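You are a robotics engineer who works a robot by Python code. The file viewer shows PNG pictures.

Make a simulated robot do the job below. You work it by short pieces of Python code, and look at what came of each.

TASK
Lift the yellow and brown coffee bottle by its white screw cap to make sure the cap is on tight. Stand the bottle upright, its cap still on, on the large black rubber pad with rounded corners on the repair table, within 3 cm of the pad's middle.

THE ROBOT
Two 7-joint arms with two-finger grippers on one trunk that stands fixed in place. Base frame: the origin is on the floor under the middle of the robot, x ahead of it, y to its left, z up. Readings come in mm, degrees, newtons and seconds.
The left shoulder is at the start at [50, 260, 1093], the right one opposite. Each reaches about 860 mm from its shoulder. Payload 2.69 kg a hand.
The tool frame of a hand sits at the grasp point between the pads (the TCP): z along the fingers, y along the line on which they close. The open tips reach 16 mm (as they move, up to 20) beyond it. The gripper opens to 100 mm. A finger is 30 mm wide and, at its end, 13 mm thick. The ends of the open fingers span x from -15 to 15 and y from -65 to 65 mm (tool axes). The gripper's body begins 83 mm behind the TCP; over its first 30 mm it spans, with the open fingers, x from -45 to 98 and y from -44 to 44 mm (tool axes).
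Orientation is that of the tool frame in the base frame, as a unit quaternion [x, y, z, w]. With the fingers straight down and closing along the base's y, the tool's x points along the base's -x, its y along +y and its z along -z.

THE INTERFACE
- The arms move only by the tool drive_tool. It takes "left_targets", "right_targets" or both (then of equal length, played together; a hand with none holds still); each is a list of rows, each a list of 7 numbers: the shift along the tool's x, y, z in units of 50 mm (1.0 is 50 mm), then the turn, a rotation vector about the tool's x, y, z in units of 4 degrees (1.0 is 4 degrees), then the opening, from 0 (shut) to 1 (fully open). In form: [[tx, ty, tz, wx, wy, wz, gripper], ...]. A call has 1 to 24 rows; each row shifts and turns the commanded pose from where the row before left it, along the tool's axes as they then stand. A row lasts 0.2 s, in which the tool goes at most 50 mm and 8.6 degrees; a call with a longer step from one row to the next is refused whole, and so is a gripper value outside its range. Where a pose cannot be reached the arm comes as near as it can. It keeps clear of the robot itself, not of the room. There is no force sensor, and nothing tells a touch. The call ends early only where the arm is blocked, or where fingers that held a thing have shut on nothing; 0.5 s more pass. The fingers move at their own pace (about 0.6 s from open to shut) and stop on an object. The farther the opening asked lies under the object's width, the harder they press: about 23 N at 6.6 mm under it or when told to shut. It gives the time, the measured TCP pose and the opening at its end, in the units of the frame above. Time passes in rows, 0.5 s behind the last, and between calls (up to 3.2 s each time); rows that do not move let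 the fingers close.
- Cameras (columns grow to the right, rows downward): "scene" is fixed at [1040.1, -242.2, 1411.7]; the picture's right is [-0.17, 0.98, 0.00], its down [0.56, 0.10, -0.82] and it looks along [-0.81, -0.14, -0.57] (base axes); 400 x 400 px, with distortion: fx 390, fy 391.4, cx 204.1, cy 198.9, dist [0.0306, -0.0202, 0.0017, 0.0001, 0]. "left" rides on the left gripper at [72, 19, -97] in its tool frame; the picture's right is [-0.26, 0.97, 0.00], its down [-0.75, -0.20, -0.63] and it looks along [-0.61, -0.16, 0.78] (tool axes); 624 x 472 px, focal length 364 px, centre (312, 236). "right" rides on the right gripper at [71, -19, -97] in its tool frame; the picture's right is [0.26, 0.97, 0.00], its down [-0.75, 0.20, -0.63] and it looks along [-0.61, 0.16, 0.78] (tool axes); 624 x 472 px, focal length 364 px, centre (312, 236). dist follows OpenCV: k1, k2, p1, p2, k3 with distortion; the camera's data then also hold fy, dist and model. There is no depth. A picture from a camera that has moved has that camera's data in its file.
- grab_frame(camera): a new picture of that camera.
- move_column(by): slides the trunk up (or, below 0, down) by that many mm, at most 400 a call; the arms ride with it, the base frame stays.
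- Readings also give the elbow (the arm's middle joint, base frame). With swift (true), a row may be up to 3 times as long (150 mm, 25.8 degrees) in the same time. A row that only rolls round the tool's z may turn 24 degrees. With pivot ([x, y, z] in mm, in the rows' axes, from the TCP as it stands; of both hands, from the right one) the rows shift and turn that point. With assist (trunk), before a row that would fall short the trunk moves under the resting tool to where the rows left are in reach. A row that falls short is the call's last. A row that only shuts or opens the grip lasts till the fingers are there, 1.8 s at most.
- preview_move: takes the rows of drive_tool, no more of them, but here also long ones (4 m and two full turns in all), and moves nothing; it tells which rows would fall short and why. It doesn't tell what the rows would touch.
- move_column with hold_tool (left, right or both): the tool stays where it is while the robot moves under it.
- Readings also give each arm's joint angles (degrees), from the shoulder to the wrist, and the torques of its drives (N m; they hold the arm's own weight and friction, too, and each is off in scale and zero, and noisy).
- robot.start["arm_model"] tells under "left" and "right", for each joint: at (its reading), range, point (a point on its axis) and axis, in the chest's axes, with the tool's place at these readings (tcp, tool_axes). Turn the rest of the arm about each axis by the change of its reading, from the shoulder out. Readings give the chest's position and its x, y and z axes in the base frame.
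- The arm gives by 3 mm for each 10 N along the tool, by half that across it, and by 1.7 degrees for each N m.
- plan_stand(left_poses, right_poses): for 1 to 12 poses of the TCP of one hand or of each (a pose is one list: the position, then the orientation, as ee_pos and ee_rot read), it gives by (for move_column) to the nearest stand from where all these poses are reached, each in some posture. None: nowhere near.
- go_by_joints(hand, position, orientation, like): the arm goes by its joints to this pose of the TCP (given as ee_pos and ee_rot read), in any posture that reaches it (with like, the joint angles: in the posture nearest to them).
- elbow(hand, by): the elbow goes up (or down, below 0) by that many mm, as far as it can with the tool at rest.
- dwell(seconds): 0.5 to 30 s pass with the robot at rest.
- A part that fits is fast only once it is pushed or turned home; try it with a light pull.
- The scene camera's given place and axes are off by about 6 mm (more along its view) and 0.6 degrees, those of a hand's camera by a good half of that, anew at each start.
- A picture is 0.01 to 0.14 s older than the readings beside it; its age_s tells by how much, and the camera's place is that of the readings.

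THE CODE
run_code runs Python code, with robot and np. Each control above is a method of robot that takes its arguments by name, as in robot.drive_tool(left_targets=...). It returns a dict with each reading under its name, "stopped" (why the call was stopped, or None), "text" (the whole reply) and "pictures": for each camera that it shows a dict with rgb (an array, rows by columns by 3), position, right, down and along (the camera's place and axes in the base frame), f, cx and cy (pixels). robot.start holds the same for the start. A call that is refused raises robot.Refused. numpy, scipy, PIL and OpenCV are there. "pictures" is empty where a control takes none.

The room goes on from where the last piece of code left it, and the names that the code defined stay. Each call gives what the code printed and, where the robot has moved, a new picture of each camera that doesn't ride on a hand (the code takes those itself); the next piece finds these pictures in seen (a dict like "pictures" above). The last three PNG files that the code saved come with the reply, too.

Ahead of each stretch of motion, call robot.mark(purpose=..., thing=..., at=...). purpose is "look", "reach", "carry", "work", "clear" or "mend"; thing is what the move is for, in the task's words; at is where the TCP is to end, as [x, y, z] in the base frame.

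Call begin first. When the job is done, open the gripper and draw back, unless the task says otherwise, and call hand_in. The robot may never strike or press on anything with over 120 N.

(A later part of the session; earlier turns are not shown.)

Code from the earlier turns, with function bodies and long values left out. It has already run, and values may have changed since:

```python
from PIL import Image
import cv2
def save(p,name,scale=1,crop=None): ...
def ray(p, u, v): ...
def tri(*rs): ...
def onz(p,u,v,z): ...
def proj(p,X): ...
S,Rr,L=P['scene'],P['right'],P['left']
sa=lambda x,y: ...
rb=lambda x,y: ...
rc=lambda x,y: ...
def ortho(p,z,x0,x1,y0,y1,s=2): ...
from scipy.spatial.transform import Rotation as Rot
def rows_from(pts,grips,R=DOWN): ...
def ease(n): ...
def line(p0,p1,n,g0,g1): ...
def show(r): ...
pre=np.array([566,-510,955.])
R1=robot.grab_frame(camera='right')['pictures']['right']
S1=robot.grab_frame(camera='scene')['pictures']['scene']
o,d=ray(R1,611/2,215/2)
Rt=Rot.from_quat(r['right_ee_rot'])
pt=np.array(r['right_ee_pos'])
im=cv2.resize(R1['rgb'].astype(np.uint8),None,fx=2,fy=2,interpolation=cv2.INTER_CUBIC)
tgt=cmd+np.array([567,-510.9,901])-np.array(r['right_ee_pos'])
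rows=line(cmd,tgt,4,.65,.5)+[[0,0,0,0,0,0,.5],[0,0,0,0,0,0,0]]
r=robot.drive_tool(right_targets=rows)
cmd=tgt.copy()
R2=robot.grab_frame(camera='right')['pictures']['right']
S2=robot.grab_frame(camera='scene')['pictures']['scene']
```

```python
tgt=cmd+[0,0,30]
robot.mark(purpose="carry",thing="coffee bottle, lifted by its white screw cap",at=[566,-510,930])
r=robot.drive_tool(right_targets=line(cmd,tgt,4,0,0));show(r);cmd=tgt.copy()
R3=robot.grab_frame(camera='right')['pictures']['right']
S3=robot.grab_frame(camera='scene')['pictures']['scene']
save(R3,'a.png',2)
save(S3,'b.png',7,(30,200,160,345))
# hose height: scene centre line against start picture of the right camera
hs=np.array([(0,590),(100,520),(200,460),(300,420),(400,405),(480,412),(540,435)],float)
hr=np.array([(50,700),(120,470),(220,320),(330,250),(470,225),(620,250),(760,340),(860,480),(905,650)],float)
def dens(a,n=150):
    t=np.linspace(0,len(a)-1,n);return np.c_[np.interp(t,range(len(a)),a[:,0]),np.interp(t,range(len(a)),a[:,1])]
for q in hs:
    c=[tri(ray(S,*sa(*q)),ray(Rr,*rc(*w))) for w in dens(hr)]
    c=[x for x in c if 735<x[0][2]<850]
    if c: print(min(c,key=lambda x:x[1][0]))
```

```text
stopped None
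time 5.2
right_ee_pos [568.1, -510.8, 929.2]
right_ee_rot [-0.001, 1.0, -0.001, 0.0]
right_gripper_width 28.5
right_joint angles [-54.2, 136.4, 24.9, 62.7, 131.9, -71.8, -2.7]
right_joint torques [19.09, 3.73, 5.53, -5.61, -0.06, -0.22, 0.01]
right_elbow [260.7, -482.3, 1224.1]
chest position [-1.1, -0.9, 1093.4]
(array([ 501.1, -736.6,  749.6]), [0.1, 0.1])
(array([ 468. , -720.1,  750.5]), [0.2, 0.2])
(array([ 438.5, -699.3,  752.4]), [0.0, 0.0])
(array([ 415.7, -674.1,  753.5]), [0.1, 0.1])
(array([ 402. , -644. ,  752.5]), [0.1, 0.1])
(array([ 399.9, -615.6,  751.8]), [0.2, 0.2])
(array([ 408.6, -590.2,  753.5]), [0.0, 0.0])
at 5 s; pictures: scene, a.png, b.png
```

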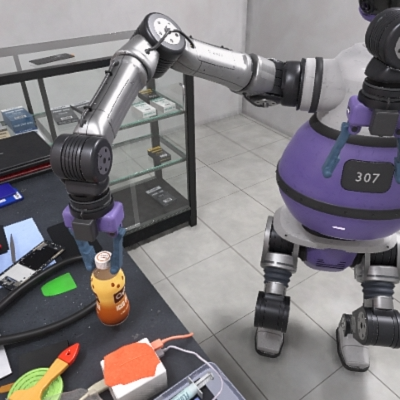

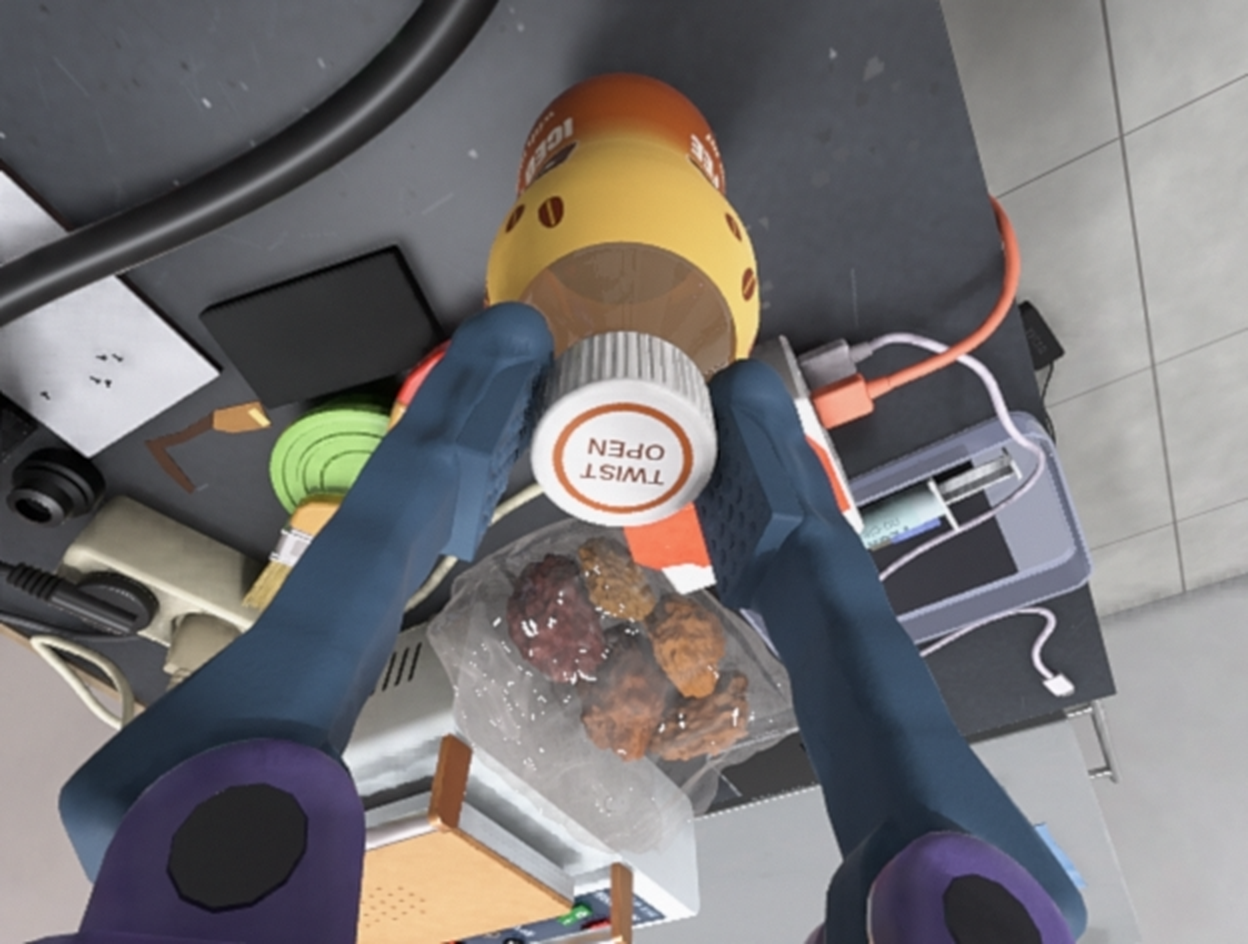

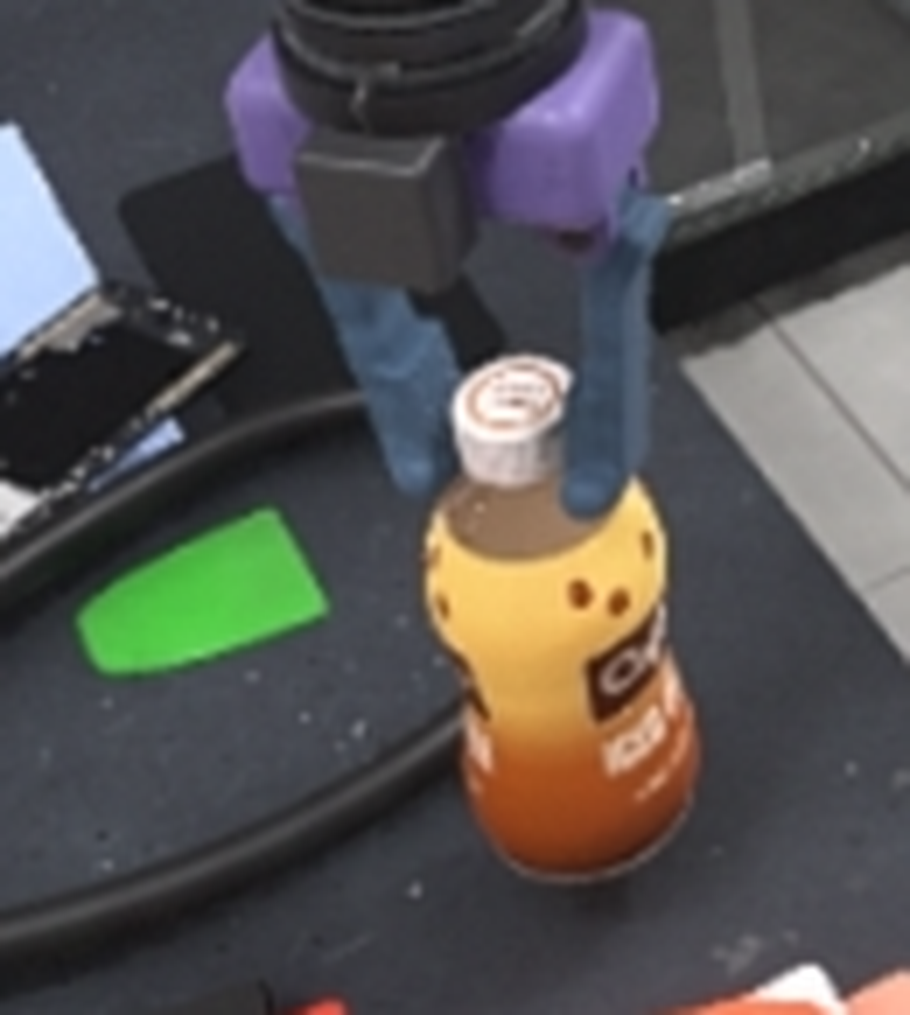

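```python
hs2=np.array([(0,945),(150,895),(300,828),(400,770),(450,735)],float)
hr2=np.array([(0,283),(120,233),(250,178),(350,115),(420,55),(462,0)],float)
zs=[]
for q in hs2:
    c=[tri(ray(S,*sa(*q)),ray(R1,*(w/2))) for w in dens(hr2)]
    c=[x for x in c if 735<x[0][2]<880]
    if c:
        b=min(c,key=lambda x:x[1][0]);print(b)
        if b[1][0]<1 and b[0][0]<580: zs.append(b[0][2])
from scipy.special import comb
def bez(C,n):
    C=np.array(C,float);t=np.linspace(0,1,400);k=len(C)-1
    B=sum(comb(k,i)*((t**i)*(1-t)**(k-i))[:,None]*C[i] for i in range(k+1))
    s=np.r_[0,np.cumsum(np.linalg.norm(np.diff(B,axis=0),axis=1))];s/=s[-1]
    return np.c_[tuple(np.interp(ease(n),s,B[:,j]) for j in range(3))]
tgt=np.array([336.,-711.,928.])
pts=bez([cmd,cmd+[-10,-10,70],tgt+[10,10,70],tgt],14)
print(pts.round(0))
if not zs or max(zs)<780:
    robot.mark(purpose="carry",thing="coffee bottle to the large black rubber pad",at=[336,-711,902])
    r=robot.drive_tool(right_targets=rows_from(pts,[0]*14));show(r);cmd=tgt.copy()
    R4=robot.grab_frame(camera='right')['pictures']['right']
    S4=robot.grab_frame(camera='scene')['pictures']['scene']
    save(R4,'a.png',2)
    save(S4,'b.png',7,(0,150,130,295))
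    Image.fromarray(ortho(R4,749,200,500,-860,-560,3)).save('c.png')
```

```text
(array([ 629.4, -659.3,  759.4]), [0.4, 0.4])
(array([ 604.6, -628.1,  755.4]), [0.2, 0.2])
(array([ 574.6, -597.5,  753.6]), [0.2, 0.2])
(array([ 549.4, -578.2,  752.8]), [0.0, 0.0])
(array([ 538.3, -569.3,  757. ]), [2.6, 2.6])
[[ 566. -512.  931.]
 [ 565. -513.  935.]
 [ 559. -518.  947.]
 [ 546. -529.  959.]
 [ 527. -546.  970.]
 [ 504. -566.  977.]
 [ 478. -588.  981.]
 [ 451. -612.  982.]
 [ 423. -635.  980.]
 [ 397. -658.  975.]
 [ 374. -678.  968.]
 [ 355. -694.  957.]
 [ 343. -705.  944.]
 [ 337. -710.  933.]
 [ 336. -711.  928.]]
stopped None
time 8.3
right_ee_pos [336.2, -710.4, 927.3]
right_ee_rot [-0.001, 1.0, -0.001, 0.0]
right_gripper_width 28.5
right_joint angles [13.4, 106.8, -28.6, 76.9, 109.4, -80.1, -21.0]
right_joint torques [7.09, 11.59, 8.55, -3.0, -0.08, -0.15, 0.06]
right_elbow [48.2, -575.5, 1176.4]
chest position [-1.1, -1.0, 1093.1]
at 8 s; pictures: scene, a.png, b.png, c.png
```

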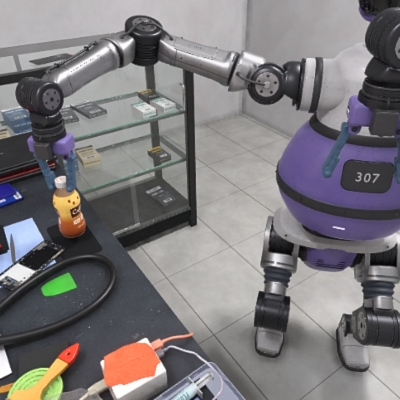

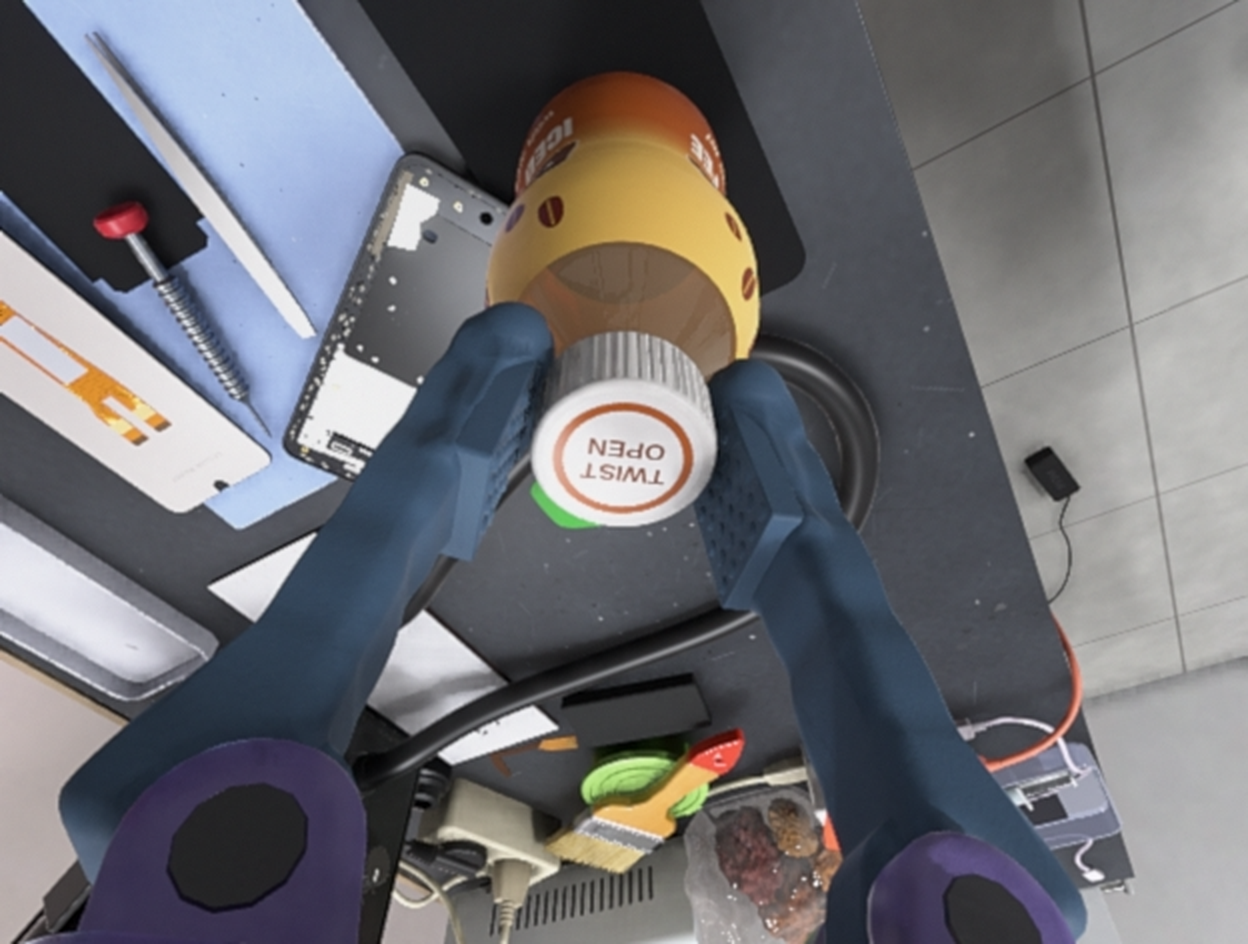

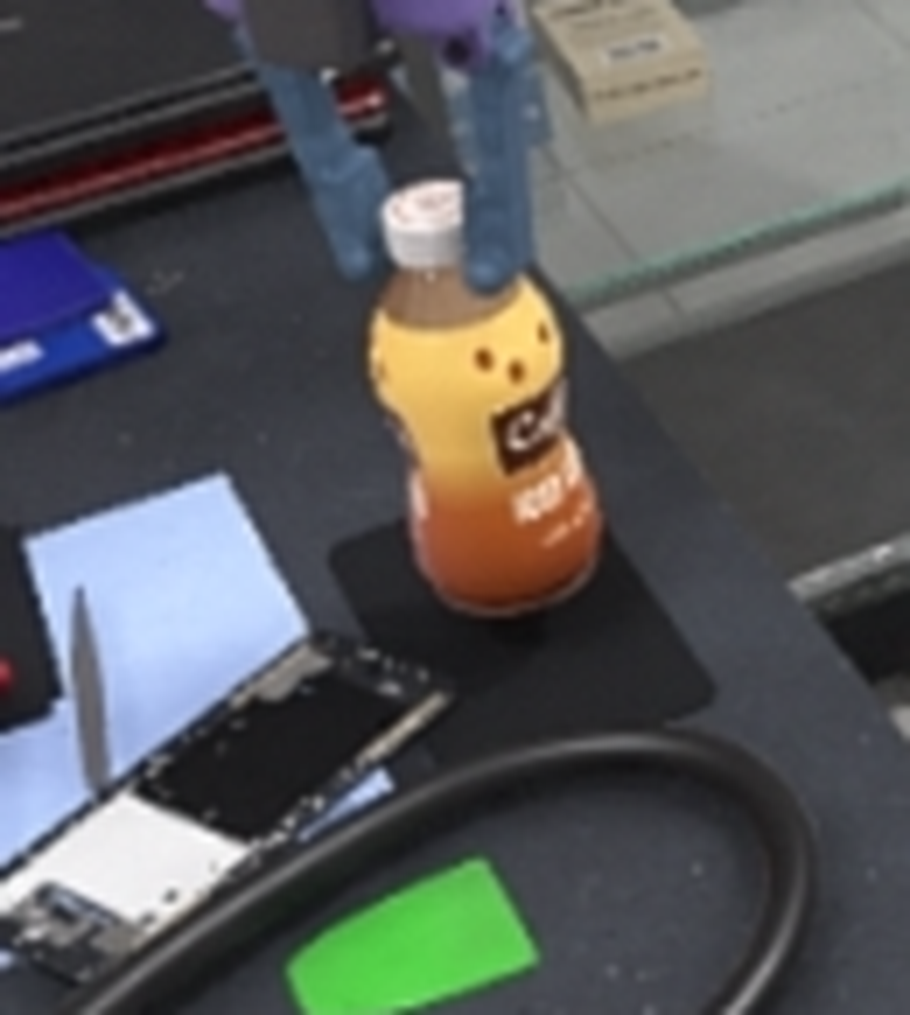

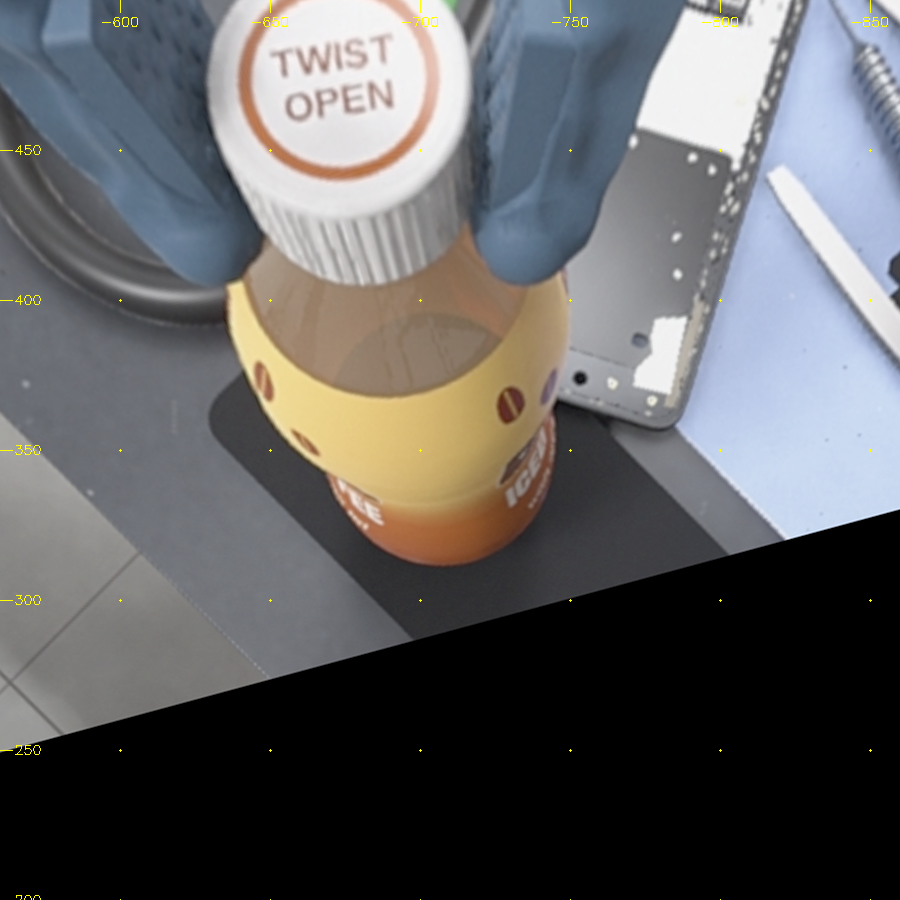

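```python
tgt=np.array([327.,-715.,901.2])
robot.mark(purpose="carry",thing="coffee bottle onto the large black rubber pad",at=tgt.tolist())
pts=bez([cmd,[327.5,-714.8,920],[327,-715,912],tgt],6)
r=robot.drive_tool(right_targets=rows_from(pts,[0]*6));show(r);cmd=tgt.copy()
R5=robot.grab_frame(camera='right')['pictures']['right']
S5=robot.grab_frame(camera='scene')['pictures']['scene']
save(R5,'a.png',2)
save(S5,'b.png',7,(0,150,130,295))
```

```text
stopped None
time 9.9
right_ee_pos [326.3, -713.9, 902.0]
right_ee_rot [0.0, 1.0, -0.002, 0.001]
right_gripper_width 28.5
right_joint angles [15.3, 106.4, -34.4, 77.6, 109.8, -76.0, -21.8]
right_joint torques [6.33, 10.82, 6.66, -2.15, 0.25, -0.26, -0.01]
right_elbow [44.6, -578.7, 1174.4]
chest position [-1.3, -0.7, 1093.2]
at 10 s; pictures: scene, a.png, b.png
```

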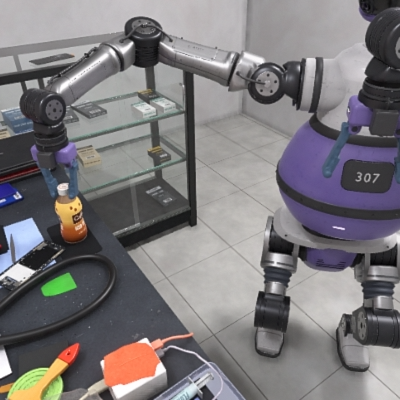

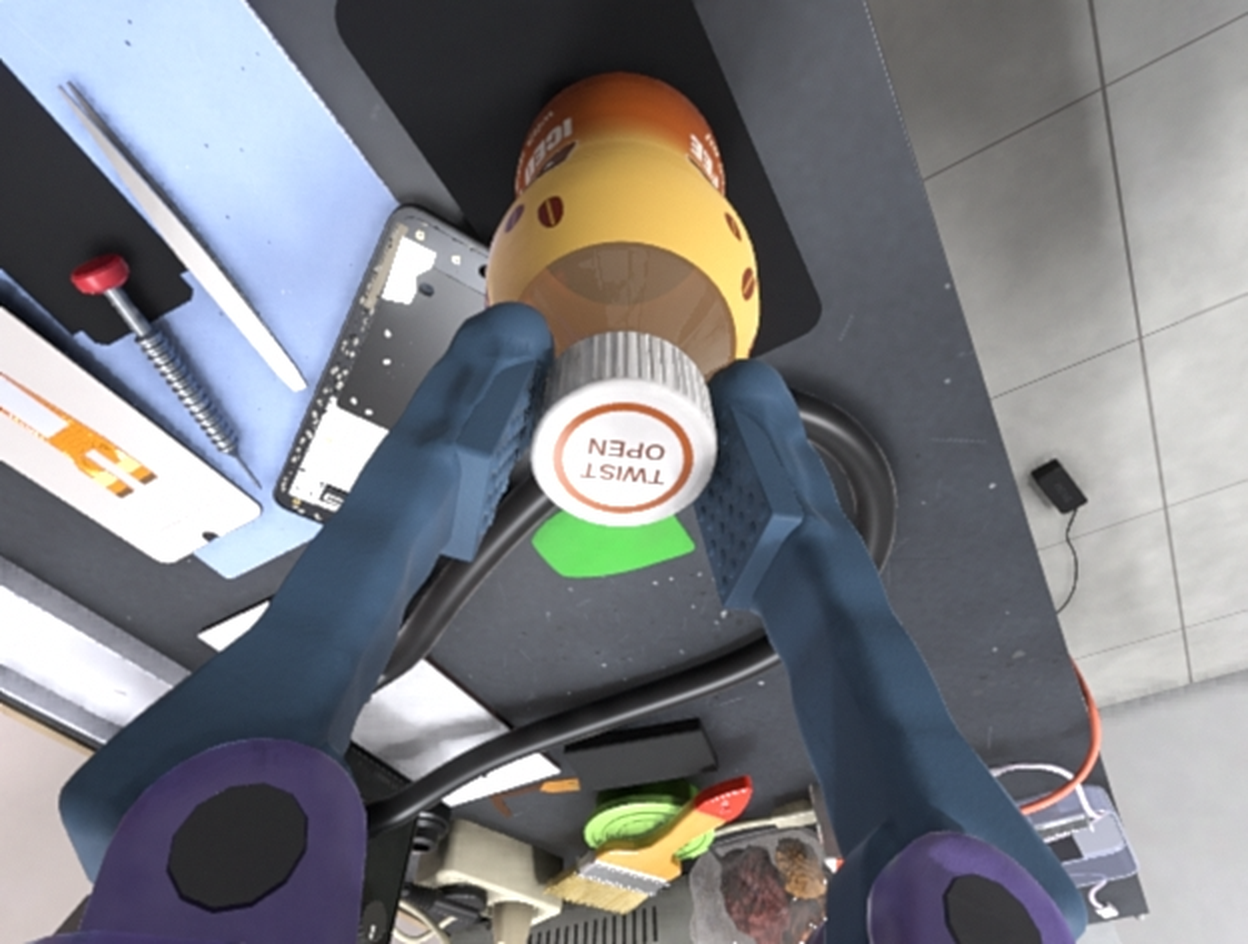

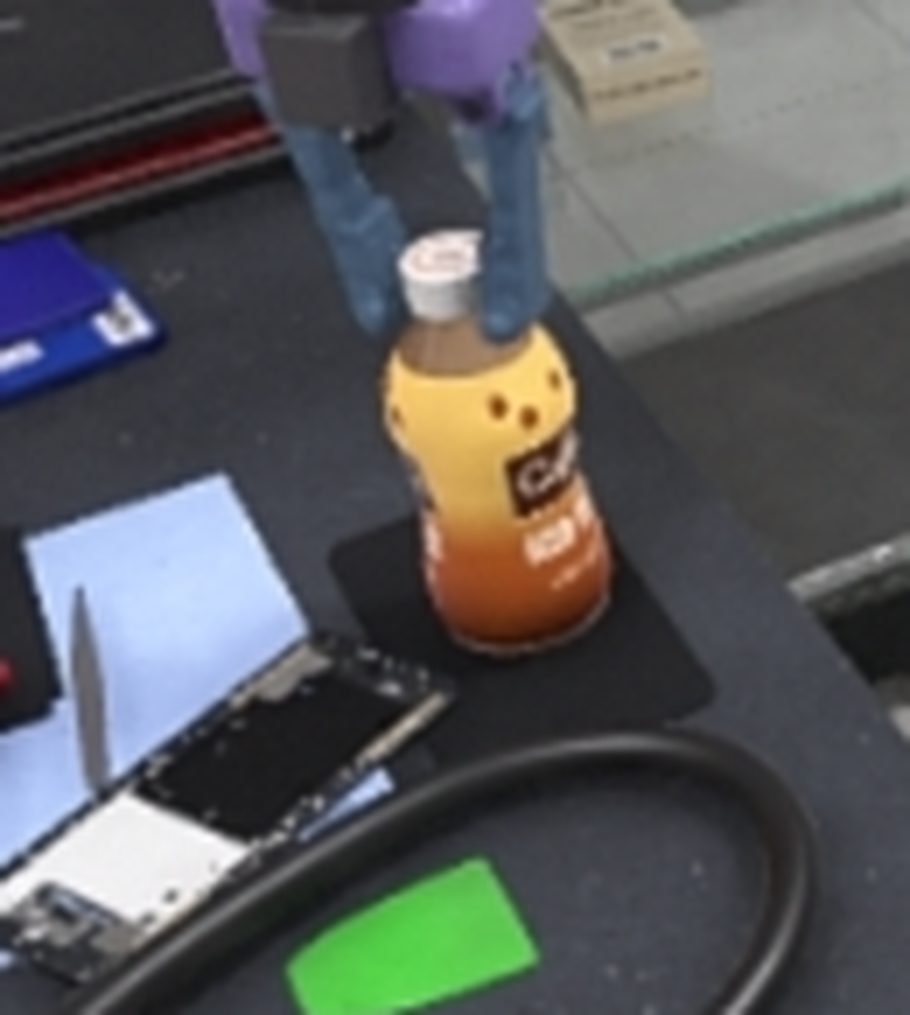

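```python
tgt=cmd+[0,0,110]
robot.mark(purpose="clear",thing="coffee bottle",at=tgt.tolist())
r=robot.drive_tool(right_targets=[[0,0,0,0,0,0,.6]]+line(cmd,tgt,5,.6,1));show(r);cmd=tgt.copy()
R6=robot.grab_frame(camera='right')['pictures']['right']
S6=robot.grab_frame(camera='scene')['pictures']['scene']
save(R6,'a.png',2)
save(S6,'b.png',4,(0,130,230,400))
Image.fromarray(ortho(R6,748,200,500,-860,-560,3)).save('c.png')
print(proj(R6,[327,-714.5,904.5])*2)
```

```text
stopped None
time 11.9
right_ee_pos [329.1, -714.0, 1009.5]
right_ee_rot [-0.001, 1.0, -0.001, -0.002]
right_gripper_width 99.7
right_joint angles [11.9, 112.1, -20.7, 72.8, 112.8, -89.4, -23.7]
right_joint torques [6.12, 10.99, 7.55, -3.57, -0.18, -0.23, 0.09]
right_elbow [45.2, -568.3, 1210.0]
chest position [-1.1, -0.7, 1093.1]
[[621.95389527 215.9426172 ]]
at 12 s; pictures: scene, a.png, b.png, c.png
```

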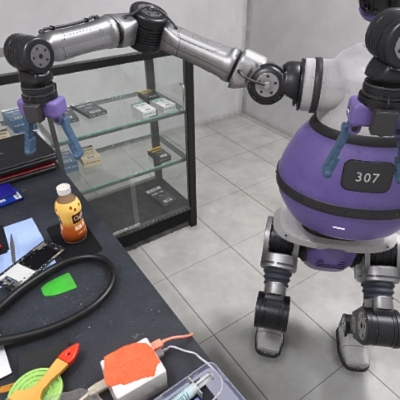

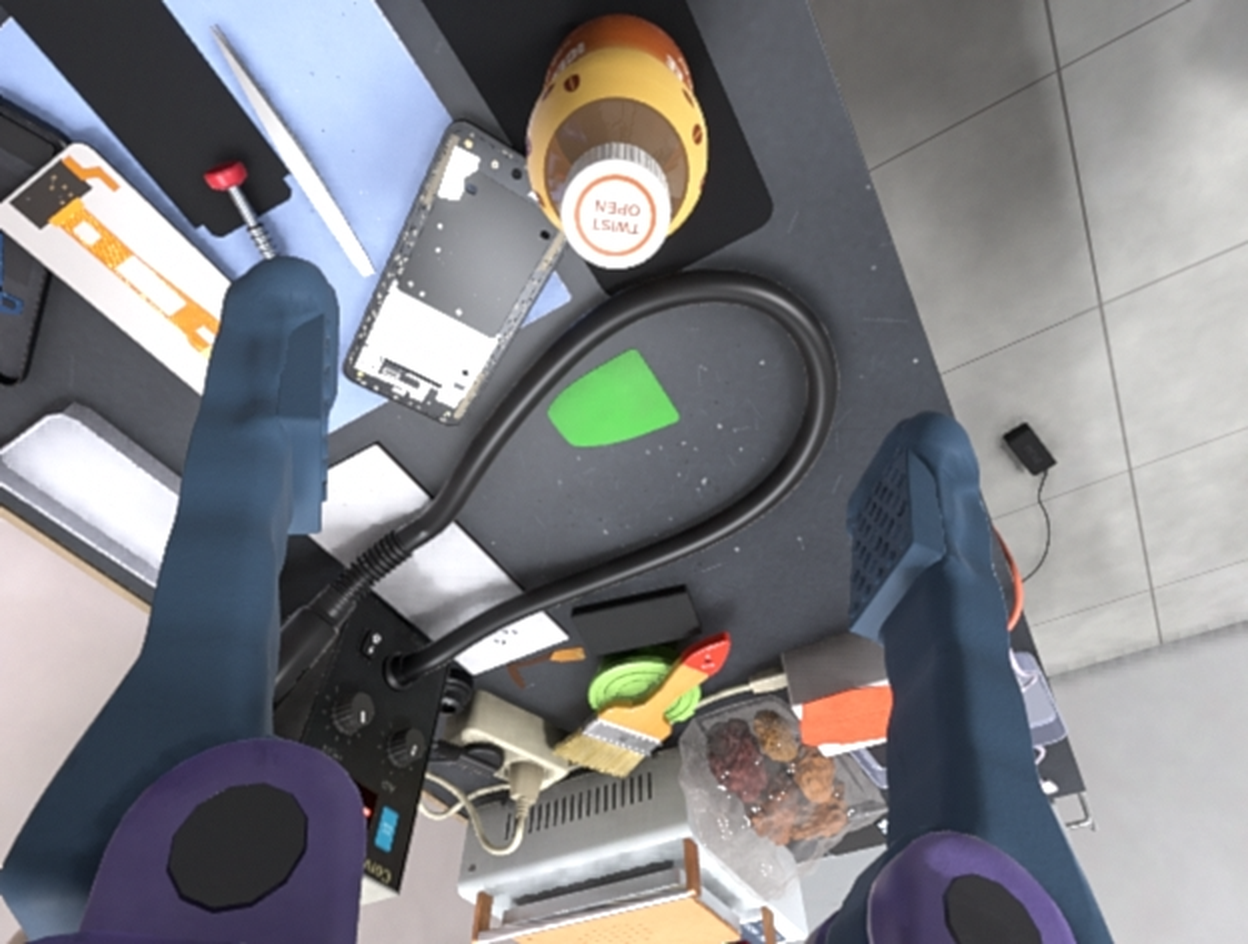

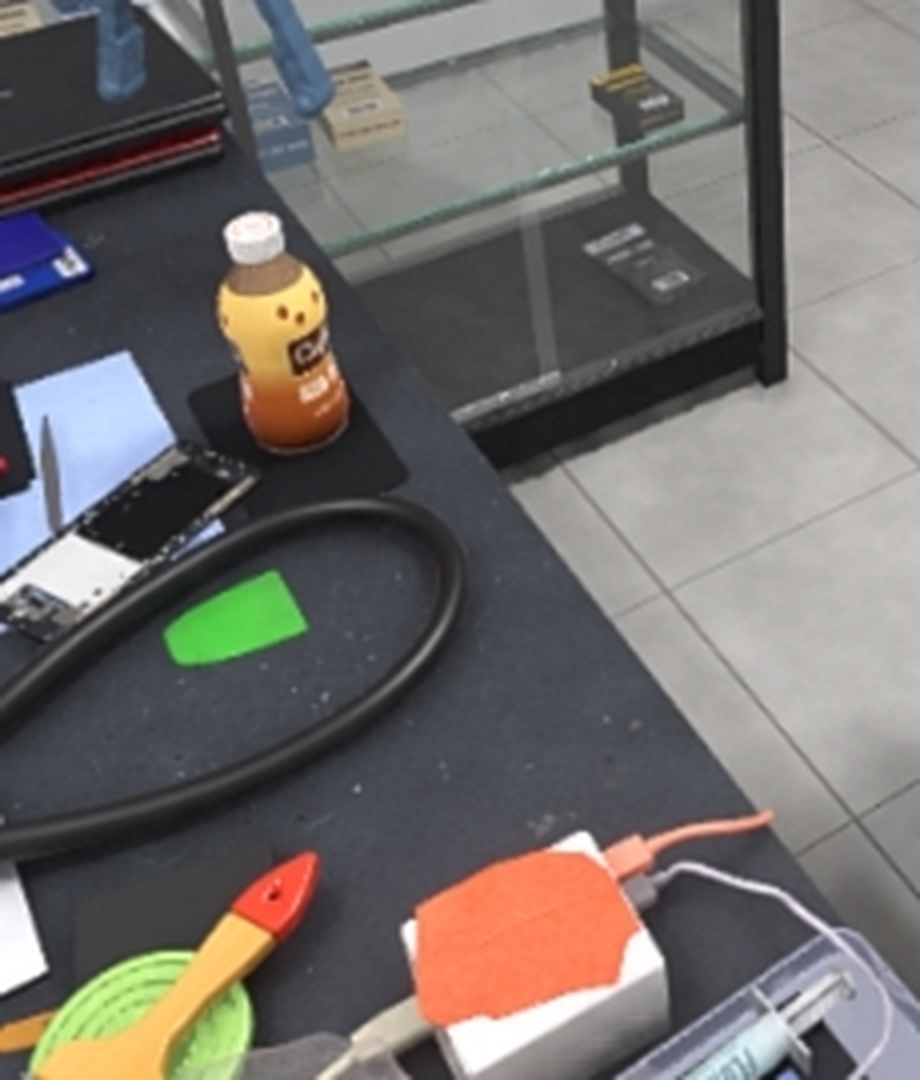

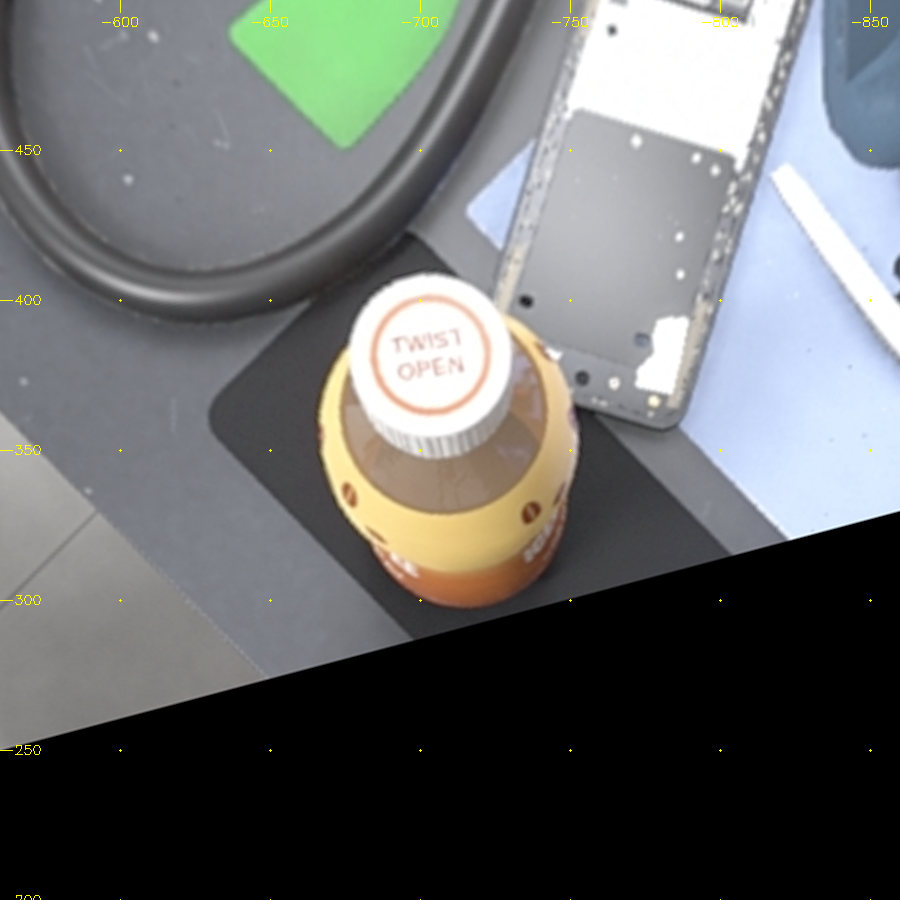

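Request:
hand_in()

```text
Handed in.
```

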